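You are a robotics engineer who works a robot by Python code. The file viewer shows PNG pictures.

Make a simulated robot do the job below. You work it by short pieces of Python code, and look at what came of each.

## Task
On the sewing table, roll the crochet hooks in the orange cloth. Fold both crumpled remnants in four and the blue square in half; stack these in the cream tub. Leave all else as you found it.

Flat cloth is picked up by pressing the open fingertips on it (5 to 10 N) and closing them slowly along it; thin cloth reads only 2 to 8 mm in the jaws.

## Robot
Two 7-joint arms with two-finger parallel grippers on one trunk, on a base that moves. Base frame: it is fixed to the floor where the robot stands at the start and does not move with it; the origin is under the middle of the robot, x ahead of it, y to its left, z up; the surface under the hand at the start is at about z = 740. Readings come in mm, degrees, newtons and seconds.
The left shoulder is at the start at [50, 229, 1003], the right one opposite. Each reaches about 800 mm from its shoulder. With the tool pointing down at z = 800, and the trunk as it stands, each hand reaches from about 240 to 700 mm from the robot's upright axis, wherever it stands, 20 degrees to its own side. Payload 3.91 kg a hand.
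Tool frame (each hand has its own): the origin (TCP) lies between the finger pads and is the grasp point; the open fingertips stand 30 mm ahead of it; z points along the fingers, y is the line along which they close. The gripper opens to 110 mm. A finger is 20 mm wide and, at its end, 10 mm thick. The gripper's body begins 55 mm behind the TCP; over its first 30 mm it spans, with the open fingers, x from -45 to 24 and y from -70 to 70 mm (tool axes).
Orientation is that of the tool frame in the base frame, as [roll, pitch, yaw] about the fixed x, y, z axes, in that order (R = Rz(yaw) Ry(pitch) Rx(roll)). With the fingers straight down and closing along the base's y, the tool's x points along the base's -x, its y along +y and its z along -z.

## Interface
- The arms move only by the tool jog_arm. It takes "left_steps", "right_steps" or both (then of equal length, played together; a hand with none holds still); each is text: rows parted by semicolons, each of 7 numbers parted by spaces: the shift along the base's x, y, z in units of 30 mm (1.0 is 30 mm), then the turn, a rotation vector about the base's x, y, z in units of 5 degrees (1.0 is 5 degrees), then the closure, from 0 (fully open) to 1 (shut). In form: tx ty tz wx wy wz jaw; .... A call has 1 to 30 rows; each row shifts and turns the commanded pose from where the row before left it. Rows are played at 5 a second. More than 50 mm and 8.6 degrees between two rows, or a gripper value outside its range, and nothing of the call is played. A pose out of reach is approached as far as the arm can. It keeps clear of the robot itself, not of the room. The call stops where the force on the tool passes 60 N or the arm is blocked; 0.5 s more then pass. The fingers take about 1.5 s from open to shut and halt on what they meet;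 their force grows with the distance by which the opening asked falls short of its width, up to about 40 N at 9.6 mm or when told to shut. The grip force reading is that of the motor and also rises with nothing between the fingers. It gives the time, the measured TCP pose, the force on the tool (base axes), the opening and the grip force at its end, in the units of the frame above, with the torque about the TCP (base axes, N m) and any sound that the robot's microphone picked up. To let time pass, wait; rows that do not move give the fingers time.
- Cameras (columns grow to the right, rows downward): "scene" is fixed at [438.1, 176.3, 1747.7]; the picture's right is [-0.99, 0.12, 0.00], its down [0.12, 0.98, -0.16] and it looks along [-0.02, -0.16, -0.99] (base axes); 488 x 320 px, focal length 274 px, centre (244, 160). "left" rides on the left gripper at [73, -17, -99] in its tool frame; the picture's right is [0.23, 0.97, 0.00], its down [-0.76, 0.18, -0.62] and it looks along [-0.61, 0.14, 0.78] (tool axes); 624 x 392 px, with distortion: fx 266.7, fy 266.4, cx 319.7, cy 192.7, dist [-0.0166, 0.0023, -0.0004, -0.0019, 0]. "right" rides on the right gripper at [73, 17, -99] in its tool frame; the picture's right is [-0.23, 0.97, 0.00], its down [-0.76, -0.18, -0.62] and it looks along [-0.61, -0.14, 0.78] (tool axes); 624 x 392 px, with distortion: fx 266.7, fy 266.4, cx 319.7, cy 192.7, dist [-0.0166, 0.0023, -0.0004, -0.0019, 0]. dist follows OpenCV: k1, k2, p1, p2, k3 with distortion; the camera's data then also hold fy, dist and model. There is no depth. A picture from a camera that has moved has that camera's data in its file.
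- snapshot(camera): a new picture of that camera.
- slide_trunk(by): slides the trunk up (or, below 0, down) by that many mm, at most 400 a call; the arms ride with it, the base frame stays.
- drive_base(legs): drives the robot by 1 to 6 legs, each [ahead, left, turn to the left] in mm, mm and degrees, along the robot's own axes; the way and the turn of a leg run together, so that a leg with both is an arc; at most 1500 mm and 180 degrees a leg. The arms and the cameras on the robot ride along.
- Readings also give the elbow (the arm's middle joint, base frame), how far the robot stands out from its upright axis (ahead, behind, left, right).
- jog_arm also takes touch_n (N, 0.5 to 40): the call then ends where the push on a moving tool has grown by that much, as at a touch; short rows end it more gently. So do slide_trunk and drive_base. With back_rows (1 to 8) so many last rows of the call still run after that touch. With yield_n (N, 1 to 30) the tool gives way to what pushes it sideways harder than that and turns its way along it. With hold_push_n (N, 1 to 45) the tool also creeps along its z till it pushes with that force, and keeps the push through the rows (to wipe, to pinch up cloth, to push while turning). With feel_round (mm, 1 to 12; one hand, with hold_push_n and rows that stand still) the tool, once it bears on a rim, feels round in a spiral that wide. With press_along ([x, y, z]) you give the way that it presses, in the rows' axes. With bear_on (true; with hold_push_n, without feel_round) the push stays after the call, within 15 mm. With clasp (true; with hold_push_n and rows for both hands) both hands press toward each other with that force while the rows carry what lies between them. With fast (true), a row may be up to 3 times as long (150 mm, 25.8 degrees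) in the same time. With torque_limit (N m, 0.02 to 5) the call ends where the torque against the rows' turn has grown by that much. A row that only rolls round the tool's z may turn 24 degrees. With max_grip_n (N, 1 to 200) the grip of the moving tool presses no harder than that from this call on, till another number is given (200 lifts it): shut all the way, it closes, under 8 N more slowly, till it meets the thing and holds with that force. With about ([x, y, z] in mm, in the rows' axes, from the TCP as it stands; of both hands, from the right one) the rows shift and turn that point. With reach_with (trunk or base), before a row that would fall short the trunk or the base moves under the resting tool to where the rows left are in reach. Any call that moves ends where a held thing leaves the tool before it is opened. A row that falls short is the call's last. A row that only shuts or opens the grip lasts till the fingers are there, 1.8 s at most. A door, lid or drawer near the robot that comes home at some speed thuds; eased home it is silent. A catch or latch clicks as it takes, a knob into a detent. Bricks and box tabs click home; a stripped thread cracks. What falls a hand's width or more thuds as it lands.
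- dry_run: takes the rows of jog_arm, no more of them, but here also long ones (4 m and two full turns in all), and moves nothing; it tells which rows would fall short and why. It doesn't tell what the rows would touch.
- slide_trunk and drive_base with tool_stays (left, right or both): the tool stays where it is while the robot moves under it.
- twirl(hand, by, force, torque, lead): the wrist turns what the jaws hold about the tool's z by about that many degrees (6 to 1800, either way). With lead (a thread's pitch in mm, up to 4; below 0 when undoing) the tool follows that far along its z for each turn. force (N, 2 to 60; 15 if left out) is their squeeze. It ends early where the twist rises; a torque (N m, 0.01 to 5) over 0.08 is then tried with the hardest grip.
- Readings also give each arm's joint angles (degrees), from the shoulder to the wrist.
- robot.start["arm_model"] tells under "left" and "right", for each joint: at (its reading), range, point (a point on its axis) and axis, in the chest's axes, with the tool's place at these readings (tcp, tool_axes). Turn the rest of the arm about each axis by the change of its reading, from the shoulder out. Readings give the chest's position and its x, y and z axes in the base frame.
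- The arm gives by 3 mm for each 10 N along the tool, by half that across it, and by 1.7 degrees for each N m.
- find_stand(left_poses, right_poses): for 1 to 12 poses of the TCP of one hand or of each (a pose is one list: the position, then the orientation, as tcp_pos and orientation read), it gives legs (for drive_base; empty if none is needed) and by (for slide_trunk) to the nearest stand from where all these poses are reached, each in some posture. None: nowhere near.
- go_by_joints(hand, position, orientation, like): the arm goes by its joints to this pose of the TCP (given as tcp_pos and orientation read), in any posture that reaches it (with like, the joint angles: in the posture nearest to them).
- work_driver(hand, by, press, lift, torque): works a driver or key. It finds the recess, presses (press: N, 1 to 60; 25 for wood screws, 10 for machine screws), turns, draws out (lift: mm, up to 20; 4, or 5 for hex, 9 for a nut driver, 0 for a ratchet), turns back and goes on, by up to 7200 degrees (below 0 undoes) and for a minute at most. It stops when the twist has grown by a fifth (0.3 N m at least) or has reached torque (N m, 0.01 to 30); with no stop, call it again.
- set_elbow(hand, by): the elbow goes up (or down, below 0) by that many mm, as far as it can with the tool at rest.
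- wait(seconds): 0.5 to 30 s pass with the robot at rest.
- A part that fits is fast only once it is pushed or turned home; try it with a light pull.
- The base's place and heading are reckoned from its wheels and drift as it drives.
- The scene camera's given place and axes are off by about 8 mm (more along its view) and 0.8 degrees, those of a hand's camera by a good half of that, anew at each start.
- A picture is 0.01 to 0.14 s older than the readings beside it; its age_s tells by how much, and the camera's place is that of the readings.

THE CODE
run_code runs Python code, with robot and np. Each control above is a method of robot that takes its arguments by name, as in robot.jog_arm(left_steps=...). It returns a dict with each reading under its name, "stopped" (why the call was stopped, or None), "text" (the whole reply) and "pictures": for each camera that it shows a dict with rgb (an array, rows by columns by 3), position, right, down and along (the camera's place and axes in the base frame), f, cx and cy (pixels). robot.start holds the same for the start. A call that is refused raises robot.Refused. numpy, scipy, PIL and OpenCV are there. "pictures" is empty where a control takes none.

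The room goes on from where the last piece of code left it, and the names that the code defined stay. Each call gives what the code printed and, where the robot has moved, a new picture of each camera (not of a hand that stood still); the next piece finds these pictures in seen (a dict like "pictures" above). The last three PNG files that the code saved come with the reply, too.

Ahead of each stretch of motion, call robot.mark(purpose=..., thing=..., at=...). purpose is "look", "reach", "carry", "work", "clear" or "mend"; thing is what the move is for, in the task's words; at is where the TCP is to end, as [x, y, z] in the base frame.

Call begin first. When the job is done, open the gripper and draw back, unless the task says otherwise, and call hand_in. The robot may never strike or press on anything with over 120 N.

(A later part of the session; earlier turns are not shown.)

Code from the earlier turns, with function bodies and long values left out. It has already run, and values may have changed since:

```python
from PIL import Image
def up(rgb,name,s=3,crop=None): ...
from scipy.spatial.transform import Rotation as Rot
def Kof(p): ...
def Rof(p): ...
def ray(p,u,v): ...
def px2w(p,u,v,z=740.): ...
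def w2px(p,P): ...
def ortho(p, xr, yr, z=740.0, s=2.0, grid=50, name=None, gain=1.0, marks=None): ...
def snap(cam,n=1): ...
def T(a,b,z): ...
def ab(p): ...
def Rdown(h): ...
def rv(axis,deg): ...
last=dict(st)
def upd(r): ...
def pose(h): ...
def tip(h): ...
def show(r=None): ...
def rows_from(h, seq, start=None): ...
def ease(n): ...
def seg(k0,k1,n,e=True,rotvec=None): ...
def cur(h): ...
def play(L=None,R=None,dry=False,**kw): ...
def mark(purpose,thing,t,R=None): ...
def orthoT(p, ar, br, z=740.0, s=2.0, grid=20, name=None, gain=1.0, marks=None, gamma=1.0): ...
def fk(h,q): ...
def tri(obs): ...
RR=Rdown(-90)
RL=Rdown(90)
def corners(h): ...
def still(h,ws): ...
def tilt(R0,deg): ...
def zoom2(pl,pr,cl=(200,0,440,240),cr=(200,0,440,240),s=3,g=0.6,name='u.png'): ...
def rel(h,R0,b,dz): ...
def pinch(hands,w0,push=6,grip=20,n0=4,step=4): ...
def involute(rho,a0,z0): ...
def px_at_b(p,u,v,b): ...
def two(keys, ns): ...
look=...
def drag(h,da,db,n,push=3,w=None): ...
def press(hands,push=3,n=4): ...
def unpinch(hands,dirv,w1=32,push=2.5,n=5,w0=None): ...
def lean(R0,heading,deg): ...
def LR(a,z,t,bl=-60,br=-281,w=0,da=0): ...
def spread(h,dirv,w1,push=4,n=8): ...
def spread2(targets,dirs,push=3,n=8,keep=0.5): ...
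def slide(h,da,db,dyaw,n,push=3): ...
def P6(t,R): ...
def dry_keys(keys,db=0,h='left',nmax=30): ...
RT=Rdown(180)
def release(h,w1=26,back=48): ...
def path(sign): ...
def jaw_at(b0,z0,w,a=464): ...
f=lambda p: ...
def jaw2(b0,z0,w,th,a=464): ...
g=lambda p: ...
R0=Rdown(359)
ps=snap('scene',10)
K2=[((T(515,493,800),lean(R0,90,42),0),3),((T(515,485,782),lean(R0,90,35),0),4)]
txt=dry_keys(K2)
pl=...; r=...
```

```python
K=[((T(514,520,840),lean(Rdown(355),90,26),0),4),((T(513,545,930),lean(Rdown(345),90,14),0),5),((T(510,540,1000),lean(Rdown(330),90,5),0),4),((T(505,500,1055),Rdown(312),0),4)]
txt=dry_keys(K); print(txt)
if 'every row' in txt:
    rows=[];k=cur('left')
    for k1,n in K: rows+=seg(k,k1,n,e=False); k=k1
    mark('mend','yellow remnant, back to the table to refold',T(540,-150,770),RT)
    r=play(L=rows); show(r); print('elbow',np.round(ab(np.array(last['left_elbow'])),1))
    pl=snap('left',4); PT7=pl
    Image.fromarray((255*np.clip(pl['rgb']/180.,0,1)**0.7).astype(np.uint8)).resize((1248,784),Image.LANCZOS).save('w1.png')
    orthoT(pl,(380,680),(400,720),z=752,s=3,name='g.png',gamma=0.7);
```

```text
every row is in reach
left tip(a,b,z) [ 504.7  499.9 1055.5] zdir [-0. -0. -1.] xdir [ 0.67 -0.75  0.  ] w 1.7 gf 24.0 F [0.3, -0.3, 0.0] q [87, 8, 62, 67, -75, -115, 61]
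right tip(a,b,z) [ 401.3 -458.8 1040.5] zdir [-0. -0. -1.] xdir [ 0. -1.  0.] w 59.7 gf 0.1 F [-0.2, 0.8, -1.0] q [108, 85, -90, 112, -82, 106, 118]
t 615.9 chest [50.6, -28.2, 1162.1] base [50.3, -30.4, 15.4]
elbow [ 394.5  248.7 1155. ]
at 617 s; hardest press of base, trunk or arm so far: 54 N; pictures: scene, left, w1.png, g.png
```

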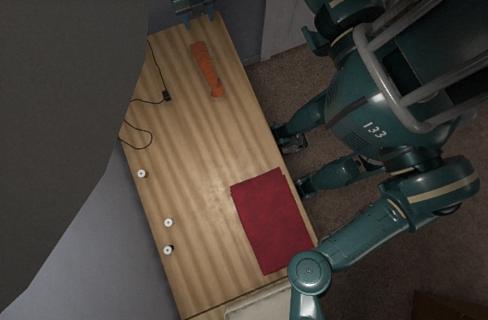

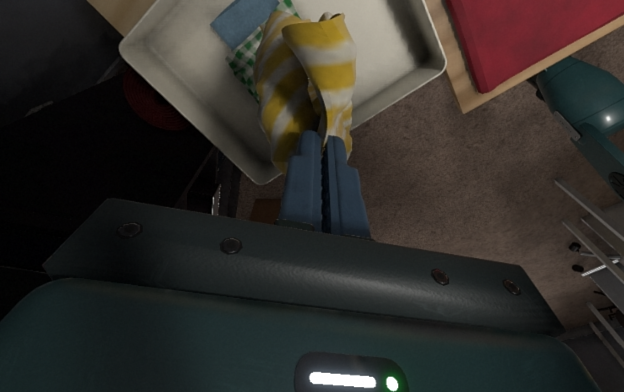

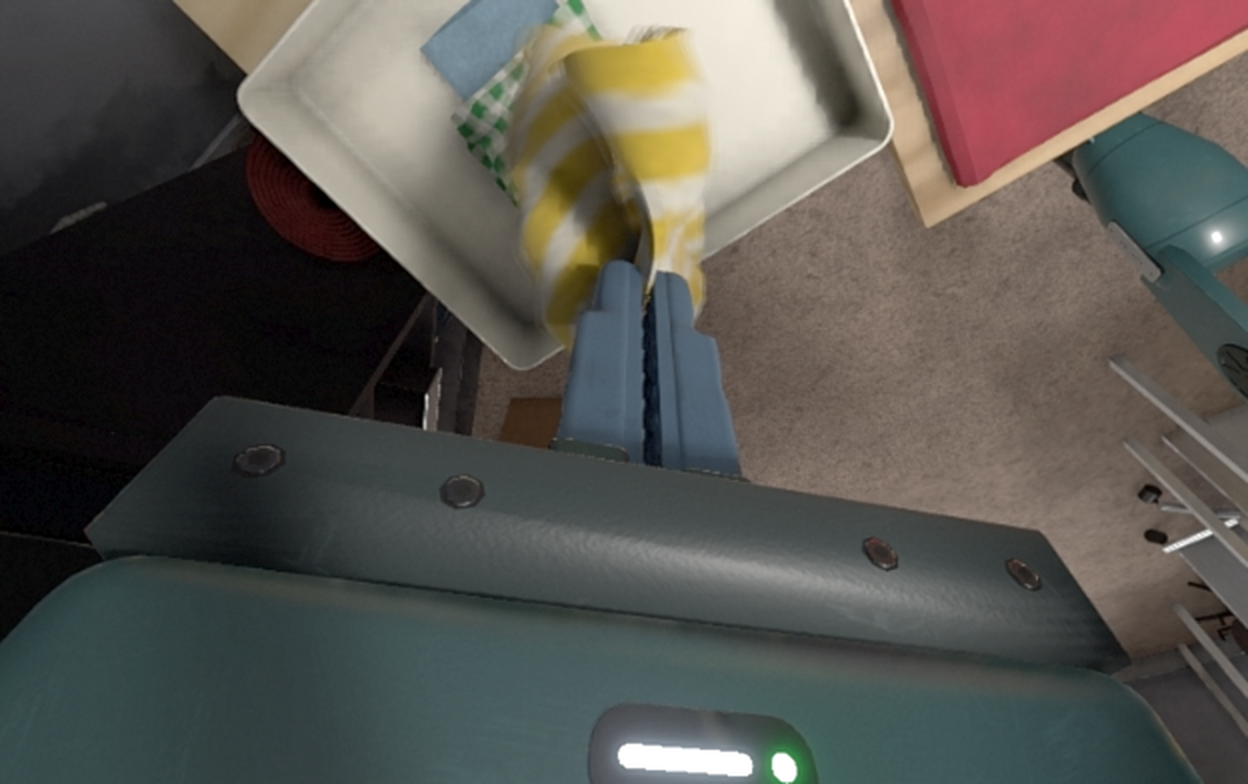

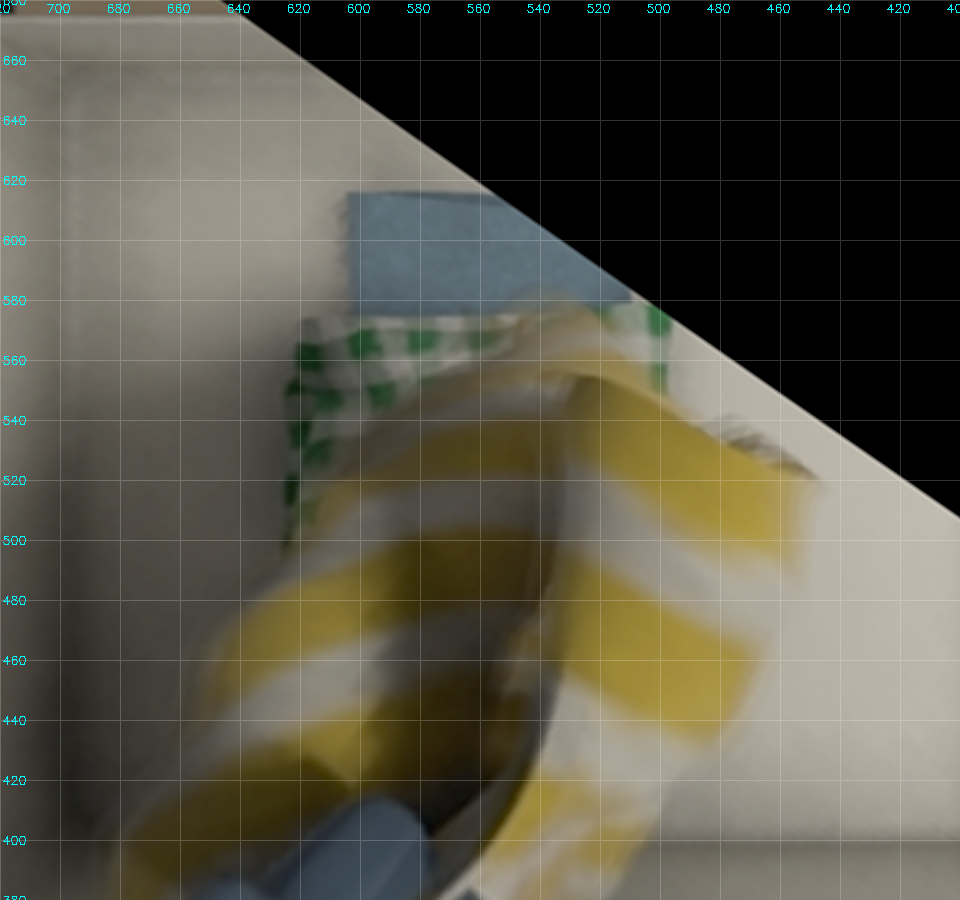

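```python
from scipy.optimize import least_squares
def FK(q,h='left',chest=None):
    am=robot.start['arm_model'][h]
    C=np.array(last['chest axes']).T; c=np.array(last['chest position'] if chest is None else chest,float)
    Rr=np.eye(3); t=np.zeros(3); pts=[]
    for i in range(7):
        p=np.array(am['point'][i]); ax=np.array(am['axis'][i]); ax=ax/np.linalg.norm(ax)
        pts.append(C@(Rr@p+t)+c)
        Ri=Rot.from_rotvec(ax*np.radians(q[i]-am['at'][i])).as_matrix()
        t=t+Rr@(p-Ri@p); Rr=Rr@Ri
    tcp=C@(Rr@np.array(am['tcp'])+t)+c; Rt=C@Rr@np.array(am['tool_axes']).T
    return tcp+30*Rt[:,2],Rot.from_matrix(Rt),pts
def IK(t,R,q0,h='left',wq=0.02):
    am=robot.start['arm_model'][h]; lo,hi=np.array(am['range']).T
    def f(q):
        p,Rq,_=FK(q,h); return np.r_[p-t,np.degrees((Rq*R.inv()).as_rotvec())*3,wq*(q-q0)]
    s=least_squares(f,np.clip(q0,lo+.1,hi-.1),bounds=(lo,hi)); return s.x,np.linalg.norm(s.fun[:6])
q=np.array(last['left_joint angles']); p,Rq,pts=FK(q); print(ab(p).round(1),ab(tip('left')).round(1),ab(pts[3]).round(1))
for tgt,Rt_ in [(T(400,-100,1010),RT),(T(420,100,1040),Rdown(200))]:
    q1,e=IK(tgt,Rt_,np.array([85,0,-78,80,90,-100,80.])); print(q1.round(),e)
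    for s in np.linspace(0,1,9):
        p,Rq,pts=FK(q+(q1-q)*s); print('  tip',ab(p).round(),'z',ab(Rq.apply([0,0,1])).round(2),'elb',ab(pts[3]).round(),'wr',ab(pts[5]).round())
```

```text
[ 505.   500.2 1055.7] [ 504.7  499.9 1055.5] [ 394.8  248.8 1155. ]
[  89.    4.  -77.   98.   91. -103.   94.] 0.004692449009728562
  tip [ 505.  500. 1056.] z [ 0.   -0.01 -1.  ] elb [ 395.  249. 1155.] wr [ 505.  501. 1276.]
  tip [ 566.  491. 1148.] z [ 0.31  0.19 -0.93] elb [ 396.  243. 1161.] wr [ 498.  450. 1353.]
  tip [ 619.  436. 1246.] z [ 0.58  0.27 -0.77] elb [ 397.  236. 1166.] wr [ 491.  377. 1414.]
  tip [ 655.  331. 1322.] z [ 0.78  0.2  -0.59] elb [ 398.  228. 1169.] wr [ 483.  286. 1451.]
  tip [ 664.  192. 1351.] z [ 0.87  0.02 -0.49] elb [ 399.  219. 1170.] wr [ 473.  188. 1460.]
  tip [ 640.   50. 1320.] z [ 0.82 -0.19 -0.54] elb [ 400.  211. 1170.] wr [ 459.   91. 1439.]
  tip [ 582.  -61. 1233.] z [ 0.64 -0.3  -0.71] elb [ 400.  203. 1168.] wr [ 443.    5. 1390.]
  tip [ 499. -113. 1118.] z [ 0.35 -0.24 -0.91] elb [ 401.  197. 1164.] wr [ 423.  -60. 1318.]
  tip [ 400. -100. 1010.] z [-0.  0. -1.] elb [ 401.  192. 1160.] wr [ 400. -100. 1230.]
[  89.   40.  -69.  116.   98. -108.   98.] 0.008993145865230224
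  tip [ 505.  500. 1056.] z [ 0.   -0.01 -1.  ] elb [ 395.  249. 1155.] wr [ 505.  501. 1276.]
  tip [ 536.  529. 1152.] z [ 0.33  0.2  -0.92] elb [ 391.  267. 1161.] wr [ 464.  485. 1355.]
  tip [ 563.  515. 1258.] z [ 0.59  0.34 -0.73] elb [ 386.  283. 1166.] wr [ 432.  440. 1419.]
  tip [ 585.  452. 1347.] z [ 0.79  0.35 -0.51] elb [ 381.  299. 1170.] wr [ 412.  375. 1459.]
  tip [ 601.  348. 1385.] z [ 0.9   0.22 -0.39] elb [ 374.  313. 1171.] wr [ 404.  300. 1470.]
  tip [ 605.  234. 1356.] z [ 0.9   0.03 -0.44] elb [ 368.  328. 1172.] wr [ 407.  227. 1452.]
  tip [ 582.  142. 1265.] z [ 0.76 -0.1  -0.64] elb [ 360.  343. 1170.] wr [ 415.  165. 1406.]
  tip [ 521.   96. 1145.] z [ 0.45 -0.11 -0.88] elb [ 351.  358. 1168.] wr [ 421.  121. 1340.]
  tip [ 420.  100. 1040.] z [-0.  0. -1.] elb [ 340.  374. 1164.] wr [ 420.  100. 1260.]
at 617 s; hardest press of base, trunk or arm so far: 54 N; pictures: none, as the robot has not moved
```

```python
def trace(qa,qb,n=7):
    for s in np.linspace(0,1,n):
        p,Rq,pts=FK(qa+(qb-qa)*s); print('  tip',ab(p).round(),'z',ab(Rq.apply([0,0,1])).round(2),'elb',ab(pts[3]).round(),'wr',ab(pts[5]).round())
tM=T(560,190,1015); RM=tilt(Rdown(240),24)
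qM,e=IK(tM,RM,np.array([45,0,-12,90,5,-105,70.]),wq=0.05); print(qM.round(),e); trace(q,qM)
tE=T(345,-150,985); RE=RT
qE,e=IK(tE,RE,np.array([80,-3,-72,95,80,-103,90.]),wq=0.05); print(qE.round(),e); trace(qM,qE)
```

```text
[  54.   34.  -30.  110.   47. -115.   99.] 0.13788520153282094
  tip [ 505.  500. 1056.] z [ 0.   -0.01 -1.  ] elb [ 395.  249. 1155.] wr [ 505.  501. 1276.]
  tip [ 522.  532. 1103.] z [ 0.22  0.18 -0.96] elb [ 389.  269. 1130.] wr [ 474.  491. 1314.]
  tip [ 550.  528. 1158.] z [ 0.41  0.34 -0.85] elb [ 379.  287. 1106.] wr [ 460.  453. 1344.]
  tip [ 587.  478. 1194.] z [ 0.57  0.38 -0.73] elb [ 367.  305. 1083.] wr [ 462.  393. 1354.]
  tip [ 618.  389. 1185.] z [ 0.66  0.3  -0.69] elb [ 352.  321. 1060.] wr [ 472.  323. 1336.]
  tip [ 617.  283. 1120.] z [ 0.63  0.14 -0.76] elb [ 333.  337. 1039.] wr [ 478.  252. 1288.]
  tip [ 560.  190. 1015.] z [ 0.41 -0.   -0.91] elb [ 312.  353. 1020.] wr [ 470.  190. 1216.]
[  80.   -7.  -74.   99.   83. -108.  103.] 0.01631763636376699
  tip [ 560.  190. 1015.] z [ 0.41 -0.   -0.91] elb [ 312.  353. 1020.] wr [ 470.  190. 1216.]
  tip [ 548.  106. 1011.] z [ 0.34 -0.11 -0.93] elb [ 337.  319. 1026.] wr [ 473.  130. 1216.]
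  tip [ 522.   29. 1010.] z [ 0.26 -0.18 -0.95] elb [ 359.  283. 1038.] wr [ 466.   69. 1219.]
  tip [ 485.  -37. 1009.] z [ 0.17 -0.2  -0.97] elb [ 375.  246. 1053.] wr [ 448.    7. 1221.]
  tip [ 440.  -89. 1005.] z [ 0.09 -0.17 -0.98] elb [ 387.  208. 1072.] wr [ 421.  -51. 1221.]
  tip [ 392. -127.  997.] z [ 0.03 -0.1  -0.99] elb [ 392.  170. 1093.] wr [ 385. -104. 1216.]
  tip [ 345. -150.  985.] z [-0. -0. -1.] elb [ 392.  133. 1115.] wr [ 345. -150. 1205.]
at 617 s; hardest press of base, trunk or arm so far: 54 N; pictures: none, as the robot has not moved
```

```python
K=[((T(545,330,1045),tilt(Rdown(275),18),0),7),((T(560,190,1005),tilt(Rdown(240),30),0),7)]
txt=dry_keys(K); print(txt)
if 'every row' in txt:
    rows=[];k=cur('left')
    for k1,n in K: rows+=seg(k,k1,n,e=False); k=k1
    r=play(L=rows); show(r); print('elbow',np.round(ab(np.array(last['left_elbow'])),1))
```

```text
left hand would fall short: row 11, 12, 13, 14 (row 11: the arm would meet the robot's body; short by 21.0 mm and 5.0 degrees; another posture of the arm reaches the last pose; with reach_with the robot looks for a place from which the rows are in reach)
at 617 s; hardest press of base, trunk or arm so far: 54 N; pictures: scene
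```

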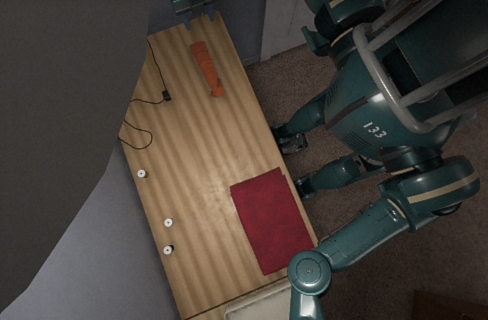

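```python
tM=T(600,300,1040); RM=tilt(Rdown(262),36)
qM,e=IK(tM,RM,np.array([50,15,5,95,0,-108,80.]),wq=0.05); print(qM.round(),e); trace(q,qM); print()
tE=T(350,-150,990)
qE,e=IK(tE,RE,np.array([80,-3,-72,95,80,-103,90.]),wq=0.05); print(qE.round(),e); trace(qM,qE,9)
```

```text
[  44.   18.    6.  106.   19. -115.   81.] 0.062109830012029826
  tip [ 505.  500. 1056.] z [ 0.   -0.01 -1.  ] elb [ 395.  249. 1155.] wr [ 505.  501. 1276.]
  tip [ 517.  516. 1060.] z [ 0.14  0.1  -0.99] elb [ 390.  256. 1120.] wr [ 487.  494. 1276.]
  tip [ 537.  517. 1071.] z [ 0.27  0.2  -0.94] elb [ 382.  263. 1086.] wr [ 476.  474. 1278.]
  tip [ 561.  498. 1084.] z [ 0.4   0.26 -0.88] elb [ 369.  270. 1053.] wr [ 473.  442. 1277.]
  tip [ 587.  454. 1087.] z [ 0.52  0.25 -0.82] elb [ 353.  276. 1021.] wr [ 473.  400. 1267.]
  tip [ 604.  386. 1073.] z [ 0.59  0.16 -0.79] elb [333. 282. 992.] wr [ 474.  352. 1248.]
  tip [ 600.  300. 1040.] z [ 0.59  0.   -0.81] elb [309. 287. 965.] wr [ 471.  300. 1218.]

[  81.   -7.  -74.   98.   83. -108.  103.] 0.015107052050366521
  tip [ 600.  300. 1040.] z [ 0.59  0.   -0.81] elb [309. 287. 965.] wr [ 471.  300. 1218.]
  tip [ 614.  202. 1058.] z [ 0.58 -0.15 -0.8 ] elb [328. 268. 979.] wr [ 485.  236. 1234.]
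  tip [ 606.  108. 1073.] z [ 0.53 -0.28 -0.8 ] elb [346. 248. 996.] wr [ 488.  170. 1248.]
  tip [ 579.   23. 1080.] z [ 0.45 -0.37 -0.82] elb [ 360.  228. 1014.] wr [ 481.  104. 1260.]
  tip [ 538.  -48. 1078.] z [ 0.34 -0.4  -0.85] elb [ 372.  208. 1034.] wr [ 464.   40. 1265.]
  tip [ 490. -102. 1066.] z [ 0.23 -0.38 -0.9 ] elb [ 381.  189. 1054.] wr [ 440.  -19. 1264.]
  tip [ 439. -136. 1046.] z [ 0.13 -0.3  -0.95] elb [ 388.  170. 1075.] wr [ 410.  -71. 1254.]
  tip [ 391. -152. 1020.] z [ 0.05 -0.17 -0.98] elb [ 392.  151. 1097.] wr [ 380. -115. 1236.]
  tip [ 350. -150.  990.] z [-0. -0. -1.] elb [ 393.  133. 1118.] wr [ 350. -150. 1210.]
at 617 s; hardest press of base, trunk or arm so far: 54 N; pictures: none, as the robot has not moved
```

```python
def gbj(h,t,R,like):
    p=P6(t,R)
    return upd(robot.go_by_joints(hand=h,position=p[:3],orientation=p[3:],like=[float(v) for v in like]))
tM=T(608,300,1045); RM=tilt(Rdown(262),40)
qM,e=IK(tM,RM,np.array([46,18,0,104,20,-108,81.]),wq=0.05); print(qM.round(),e)
r=gbj('left',tM,RM,qM); print(r.get('stopped'),last['left_joint angles'],np.round(ab(np.array(last['left_elbow'])),1))
if not r.get('stopped'):
    r=gbj('left',tE,RE,qE); show(r); print('elbow',np.round(ab(np.array(last['left_elbow'])),1))
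    pl=snap('left',2); pr=snap('right',2); ps=snap('scene',4)
    Image.fromarray(np.hstack([(255*(p['rgb']/255.)**0.7).astype(np.uint8) for p in (pl,pr)])).resize((1872,588),Image.BICUBIC).save('h.png')
```

```text
[  43.   20.    5.  107.   21. -110.   83.] 0.006395431436899438
Traceback (most recent call last):
  File "code199", line 6, in <module>
    r=gbj('left',tM,RM,qM); print(r.get('stopped'),last['left_joint angles'],np.round(ab(np.array(last['left_elbow'])),1))
  File "code199", line 3, in gbj
    return upd(robot.go_by_joints(hand=h,position=p[:3],orientation=p[3:],like=[float(v) for v in like]))
               ~~~~~~~~~~~~~~~~~~^^^^^^^^^^^^^^^^^^^^^^^^^^^^^^^^^^^^^^^^^^^^^^^^^^^^^^^^^^^^^^^^^^^^^^^
Refused: it found no way there; nothing moved
at 617 s; hardest press of base, trunk or arm so far: 54 N; pictures: scene
```

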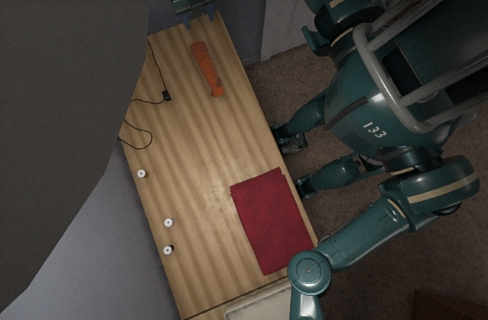

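```python
K=[((T(600,400,1048),tilt(Rdown(280),40),0),8)]
txt=dry_keys(K); print(txt)
if 'every row' in txt:
    r=play(L=seg(cur('left'),K[0][0],10)); show(r); print('elbow',np.round(ab(np.array(last['left_elbow'])),1))
    q=np.array(last['left_joint angles']); trace(q,qM,5)
```

```text
every row is in reach
left tip(a,b,z) [ 599.7  400.6 1048.9] zdir [ 0.65  0.   -0.76] xdir [ 0.14 -0.98  0.11] w 1.7 gf 24.2 F [0.7, -1.5, 0.5] q [86, -18, 76, 99, -49, -94, 26]
right tip(a,b,z) [ 401.3 -458.9 1040.4] zdir [-0. -0. -1.] xdir [ 0. -1.  0.] w 59.7 gf 0.0 F [0.1, 0.1, -0.7] q [107, 85, -89, 112, -82, 106, 118]
t 619.7 chest [50.5, -28.6, 1163.0] base [50.3, -30.4, 15.4]
elbow [ 391.2  114.6 1148.1]
  tip [ 599.  401. 1049.] z [ 0.65  0.   -0.76] elb [ 391.  115. 1148.] wr [ 457.  400. 1217.]
  tip [ 596.  455. 1107.] z [ 0.75  0.16 -0.64] elb [ 392.  162. 1095.] wr [ 430.  419. 1247.]
  tip [ 604.  446. 1148.] z [ 0.81  0.2  -0.55] elb [ 376.  209. 1044.] wr [ 426.  402. 1269.]
  tip [ 619.  384. 1133.] z [ 0.8   0.12 -0.59] elb [345. 253. 998.] wr [ 443.  357. 1263.]
  tip [ 608.  300. 1046.] z [ 0.64  0.   -0.77] elb [302. 296. 963.] wr [ 466.  300. 1214.]
at 620 s; hardest press of base, trunk or arm so far: 54 N; pictures: scene, left
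```

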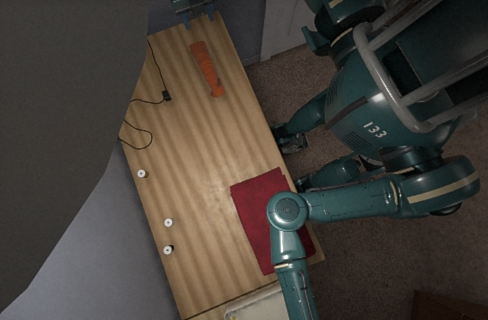

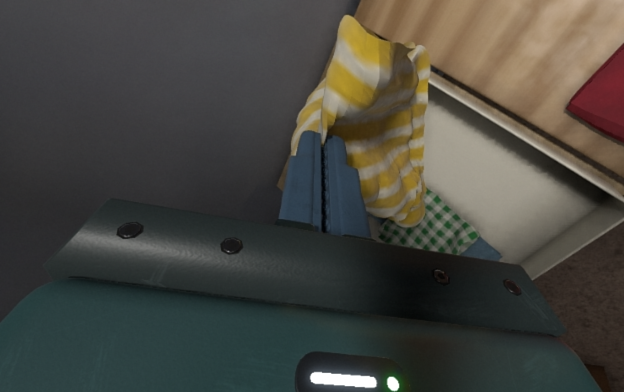

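```python
ok=False
try:
    r=gbj('left',tM,RM,qM); ok=not r.get('stopped')
except robot.Refused as e:
    print('refused',e)
    r=upd(robot.set_elbow(hand='left',by=-195)); print(r['text'][-300:])
print(last['left_joint angles'],np.round(ab(np.array(last['left_elbow'])),1),ab(tip('left')).round())
q=np.array(last['left_joint angles']); trace(q,qE,7)
```

```text
refused it found no way there; nothing moved
wn, up): [-383.0, 120.0]
robot x, y, heading: [50.3, -30.4, 15.4]
stands out: [570.0, 300.0, 480.0, 600.0]
chest position: [50.6, -28.7, 1162.9]
chest axes: [[0.9631, 0.2691, -0.0001], [-0.2691, 0.9631, 0.0002], [0.0001, -0.0002, 1.0]]
hardest press of base, trunk or arm so far: 54 N
stops so far: 1
[48.2, 14.4, 26.5, 98.7, 9.9, -112.2, 75.1] [324.  275.3 977.2] [ 600.  400. 1048.]
  tip [ 600.  400. 1048.] z [ 0.64  0.   -0.76] elb [324. 275. 978.] wr [ 458.  399. 1216.]
  tip [ 642.  253. 1101.] z [ 0.68 -0.2  -0.71] elb [346. 251. 999.] wr [ 493.  297. 1257.]
  tip [ 631.  104. 1132.] z [ 0.6  -0.38 -0.71] elb [ 364.  226. 1022.] wr [ 500.  188. 1287.]
  tip [ 578.  -24. 1133.] z [ 0.44 -0.48 -0.76] elb [ 377.  202. 1046.] wr [ 481.   81. 1301.]
  tip [ 500. -114. 1104.] z [ 0.26 -0.44 -0.86] elb [ 386.  177. 1071.] wr [ 444.  -17. 1293.]
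  tip [ 419. -156. 1052.] z [ 0.1  -0.27 -0.96] elb [ 391.  154. 1095.] wr [ 396.  -96. 1262.]
  tip [ 350. -150.  991.] z [-0.  0. -1.] elb [ 392.  133. 1119.] wr [ 350. -150. 1211.]
at 623 s; hardest press of base, trunk or arm so far: 54 N; pictures: scene
```

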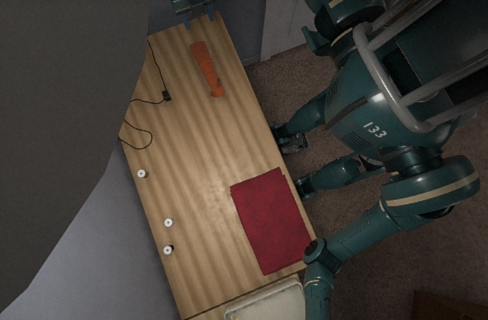

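```python
try:
    r=gbj('left',tE,RE,qE); show(r)
    print('elbow',np.round(ab(np.array(last['left_elbow'])),1))
    pl=snap('left',2); pr=snap('right',2); ps=snap('scene',4)
    Image.fromarray(np.hstack([(255*(p['rgb']/255.)**0.7).astype(np.uint8) for p in (pl,pr)])).resize((1872,588),Image.BICUBIC).save('h.png')
except robot.Refused as e:
    print('refused',e)
    for K in ([((T(590,200,1010),tilt(Rdown(240),36),0),7),((T(500,0,1000),tilt(Rdown(200),20),0),7),((tE,RE,0),7)],
              [((T(600,300,1040),tilt(Rdown(220),40),0),8),((T(560,100,1000),tilt(Rdown(180),35),0),7),((tE,RE,0),9)]):
        print(dry_keys(K))
```

```text
left tip(a,b,z) [ 350.1 -149.   990. ] zdir [-0. -0. -1.] xdir [-1. -0.  0.] w 1.7 gf 24.5 F [0.0, 0.0, -0.8] q [87, -5, -80, 98, 89, -101, 103]
right tip(a,b,z) [ 401.5 -458.6 1040.8] zdir [-0. -0. -1.] xdir [ 0. -1.  0.] w 59.7 gf 0.1 F [0.1, 0.7, -0.8] q [106, 85, -89, 112, -82, 106, 118]
t 626.9 chest [50.6, -28.1, 1164.1] base [50.3, -30.4, 15.4]
elbow [ 396.5  142.4 1153.1]
at 629 s; hardest press of base, trunk or arm so far: 54 N; pictures: scene, left, h.png
```

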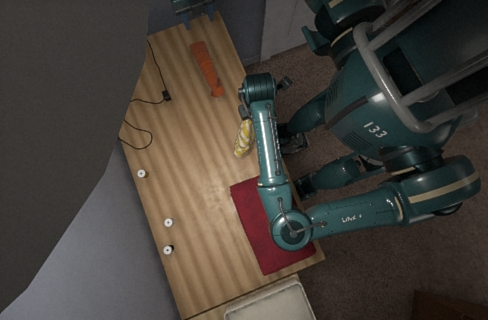

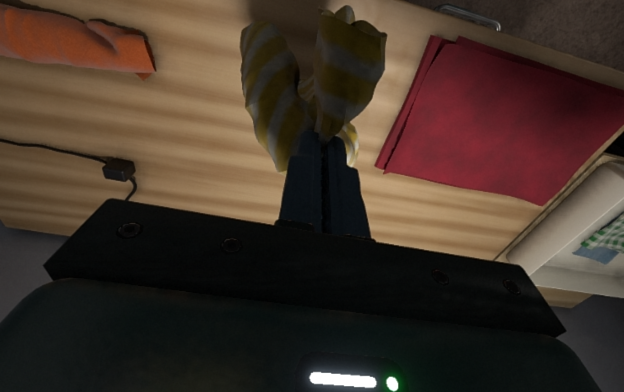

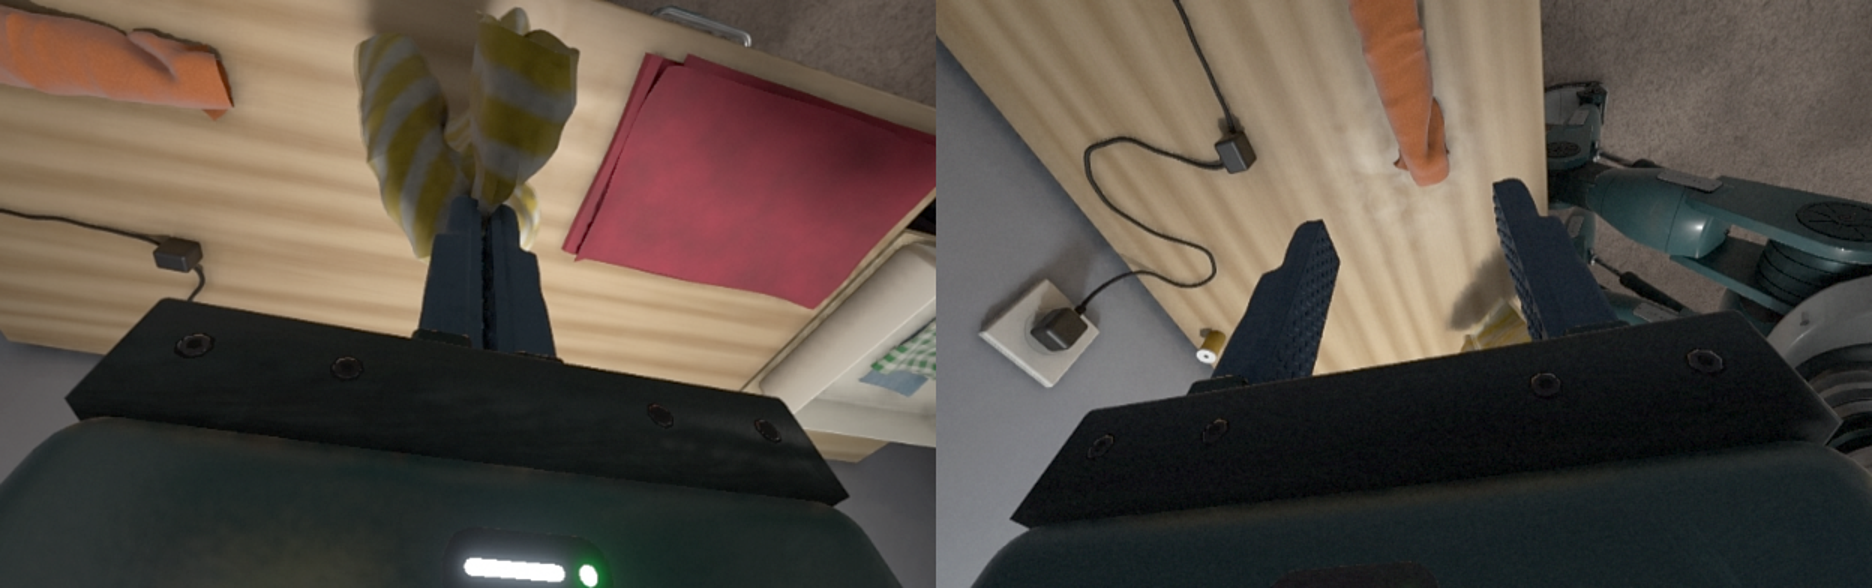

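```python
pl=snap('left',10); pr=snap('right',8); ps=snap('scene',10)
a=np.array(Image.fromarray((255*np.clip(pl['rgb'][0:200,225:405]/110.,0,1)**0.8).astype(np.uint8)).resize((900,1000),Image.LANCZOS))
b=np.array(Image.fromarray((255*np.clip(ps['rgb'][100:170,215:278]/170.,0,1)**0.8).astype(np.uint8)).resize((900,1000),Image.LANCZOS))
Image.fromarray(np.hstack([a,b])).save('w1.png')
Image.fromarray((255*np.clip(pr['rgb'][160:250,320:430]/200.,0,1)**0.8).astype(np.uint8)).resize((880,720),Image.LANCZOS).save('w2.png')
```

```text
at 629 s; hardest press of base, trunk or arm so far: 54 N; pictures: w1.png, w2.png
```

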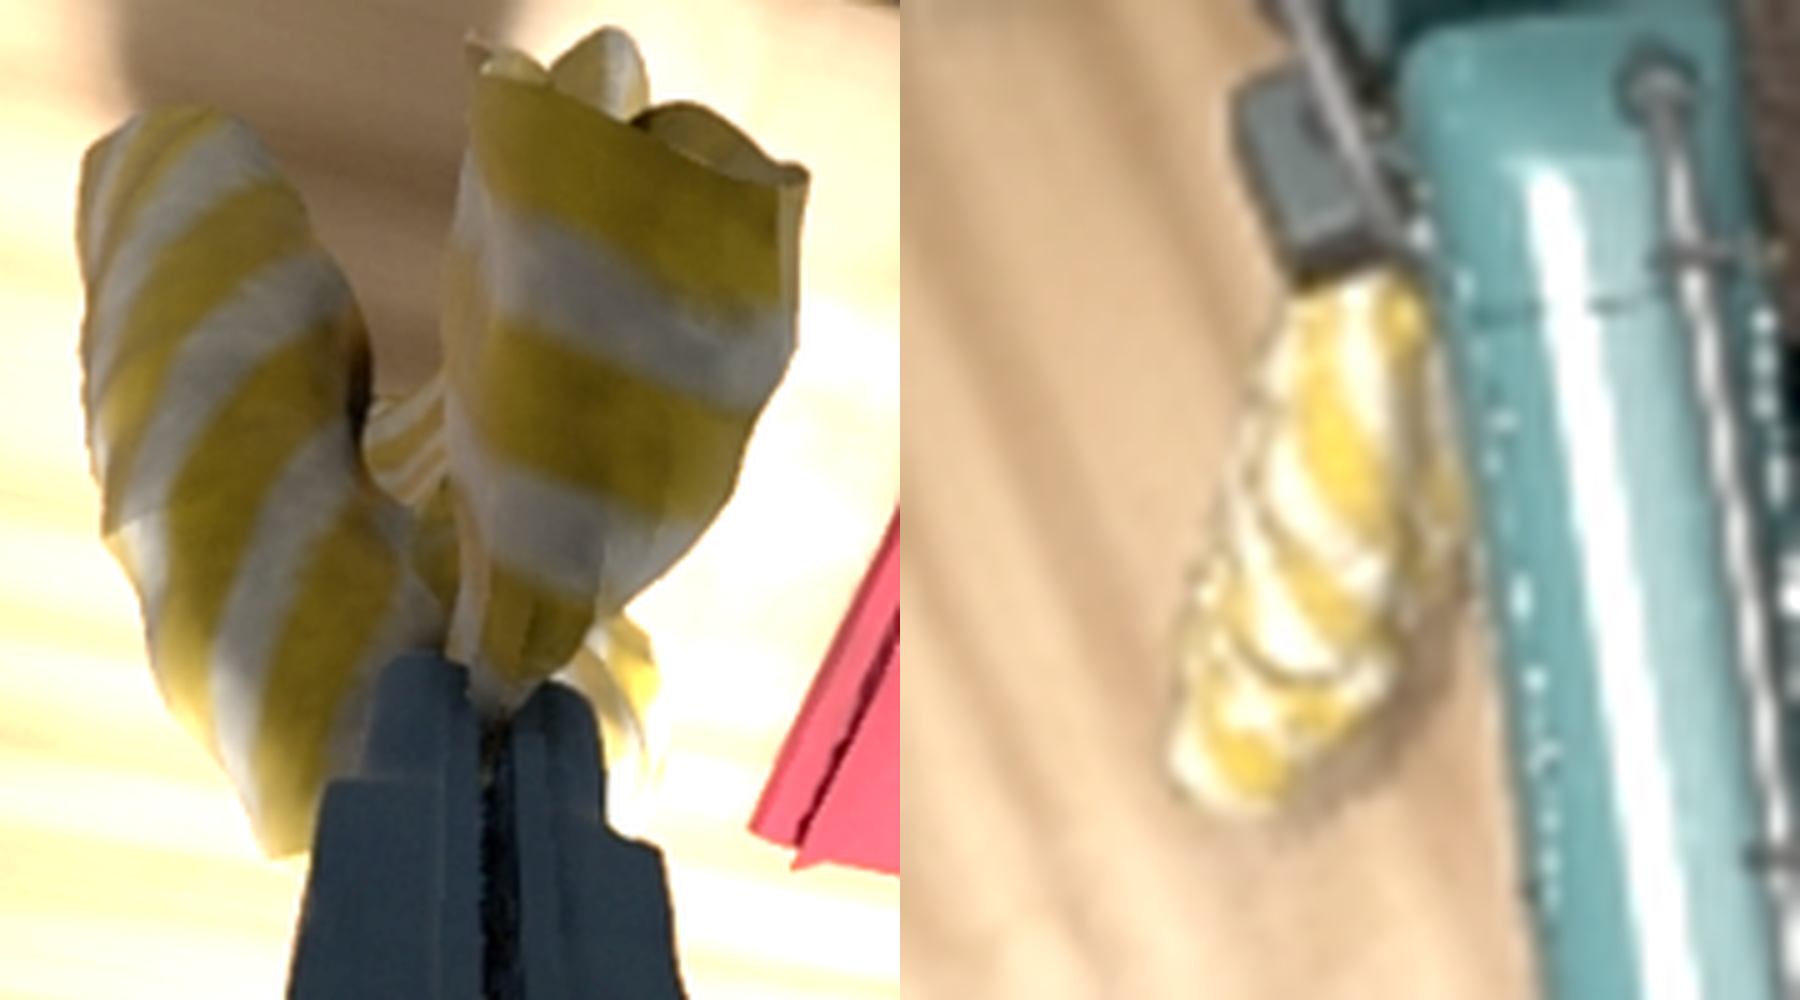

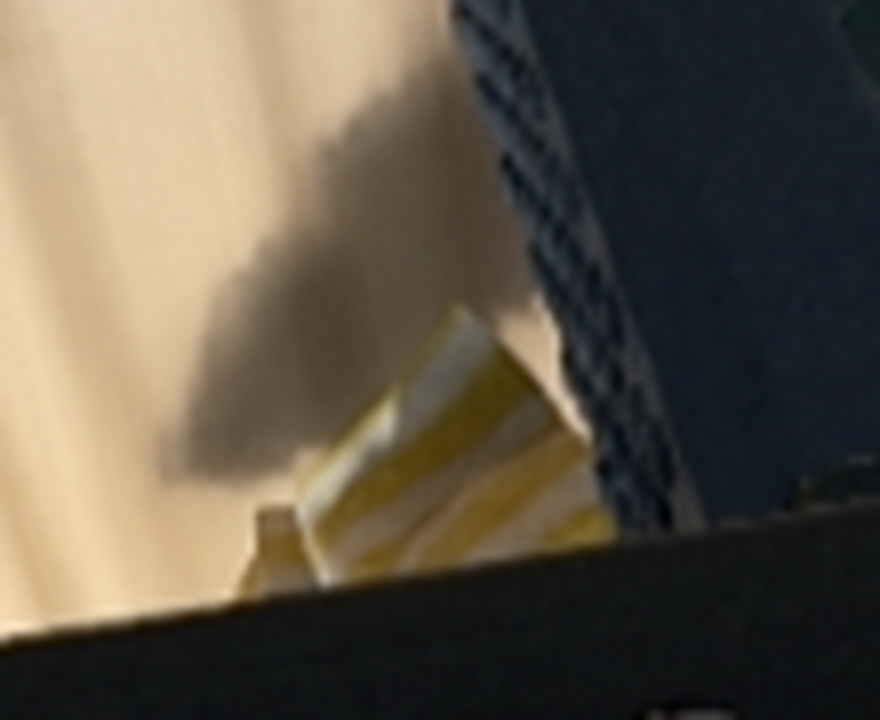

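```python
L,R=two([((T(348,-168,965),RT,0),(T(395,-430,1000),RR,50)),
         ((T(372,-172,935),RT,0),(T(390,-400,960),RR,44)),
         ((T(455,-172,862),tilt(RT,3),0),(T(380,-345,895),RR,36)),
         ((T(525,-172,805),tilt(RT,8),0),(T(370,-300,850),RR,32)),
         ((T(562,-172,778),tilt(RT,12),0),(T(365,-280,835),RR,32))],[(2,False),(3,False),(6,False),(6,False),(4,False)])
d=play(L=L,R=R,dry=True)
if 'every row' in d['text']:
    mark('mend','yellow remnant, draw it out on the table',L[-1][0],L[-1][1])
    r=play(L=L,R=R); show(r); print('elbows',[np.round(ab(np.array(last[h+'_elbow']))) for h in ('left','right')])
    look((280,620),(-330,-20),2.6)
```

```text
every row is in reach
left tip(a,b,z) [ 562.1 -172.9  778. ] zdir [ 0.21  0.   -0.98] xdir [-0.98  0.   -0.21] w 1.7 gf 24.2 F [0.1, -0.8, -0.1] q [72, -18, -99, 42, 69, -70, 65]
right tip(a,b,z) [ 364.6 -280.3  834.1] zdir [ 0.  0. -1.] xdir [ 0. -1. -0.] w 32.5 gf 0.1 F [0.4, 0.4, -0.4] q [84, 65, -108, 130, -107, 74, 158]
t 633.5 chest [50.8, -28.2, 1162.7] base [50.3, -30.4, 15.4]
elbows [array([ 364.,   74., 1071.]), array([ 242., -541., 1141.])]
at 634 s; hardest press of base, trunk or arm so far: 54 N; pictures: scene, right, left, g.png, s.png
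```

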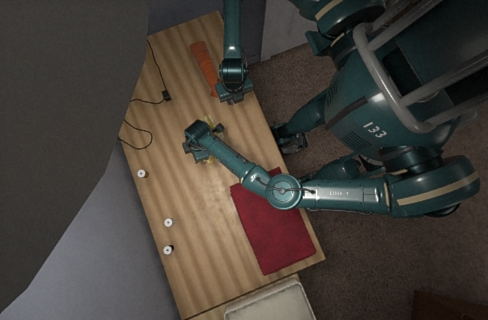

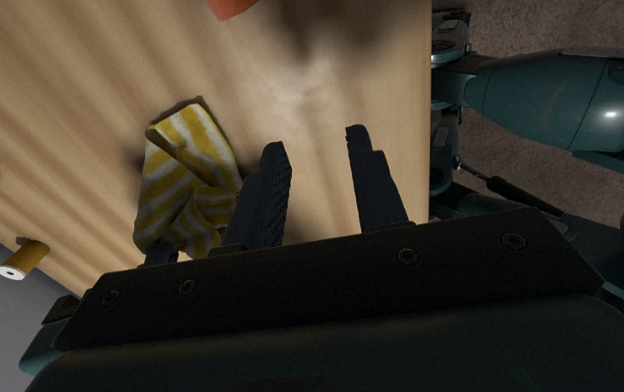

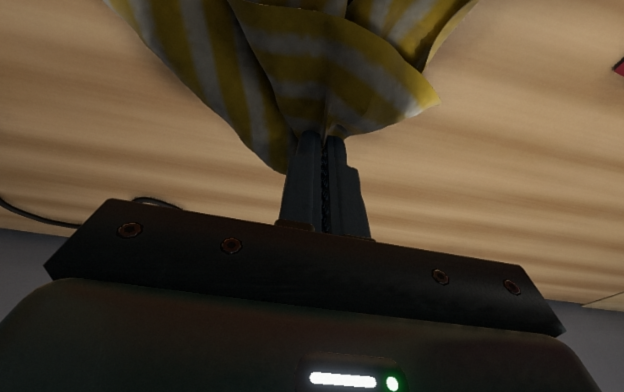

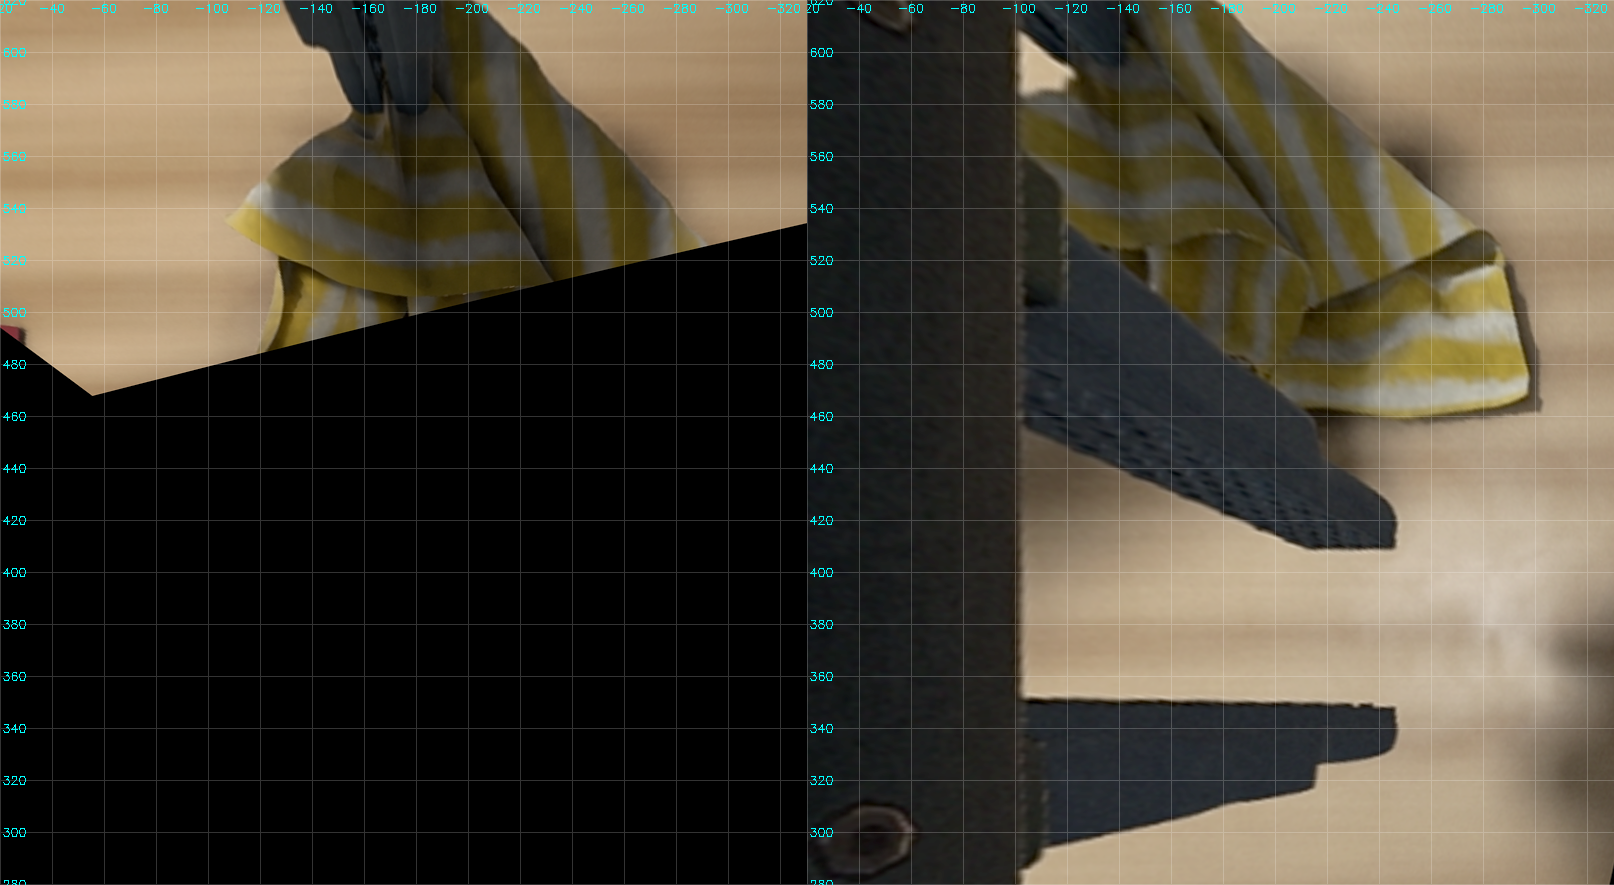

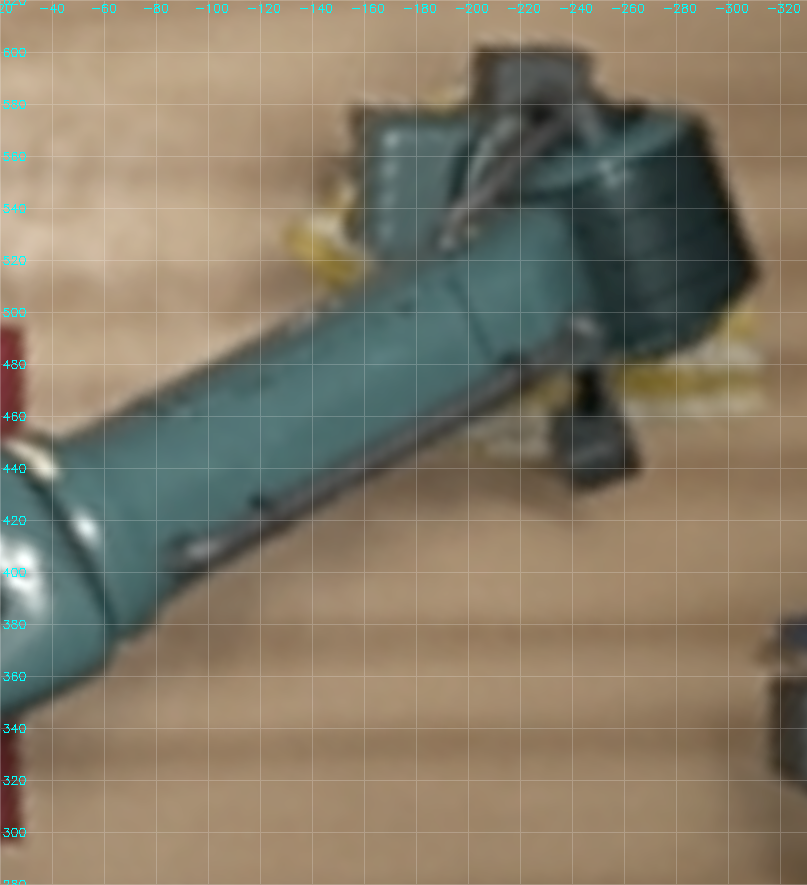

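```python
k0=cur('left'); r0=cur('right')
L,R=two([((T(566,-172,768),k0[1],24),(T(380,-285,830),RR,32)),
         ((T(566,-168,805),tilt(Rdown(175),10),32),(T(405,-292,822),RR,32)),
         ((T(470,-85,835),RL,50),(T(462,-300,805),RR,32))],[(3,False),(3,False),(13,True)])
d=play(L=L,R=R,dry=True)
if 'every row' in d['text']:
    mark('reach','two corners of the yellow remnant',T(470,-100,742),RL)
    r=play(L=L,R=R); show(r)
    look((380,640),(-330,-50),3.2)
```

```text
every row is in reach
left tip(a,b,z) [470.1 -84.3 835.2] zdir [ 0.   -0.01 -1.  ] xdir [ 0.    1.   -0.01] w 51.3 gf 0.2 F [0.2, -0.6, 0.5] q [82, 6, -100, 84, 83, -78, -10]
right tip(a,b,z) [ 462.6 -299.9  805.2] zdir [-0.  0. -1.] xdir [ 0. -1. -0.] w 32.5 gf 0.0 F [0.1, 0.7, -0.8] q [81, 56, -105, 107, -101, 70, 143]
t 637.9 chest [50.8, -28.2, 1162.9] base [50.3, -30.4, 15.4]
at 638 s; hardest press of base, trunk or arm so far: 54 N; pictures: scene, right, left, g.png, s.png
```

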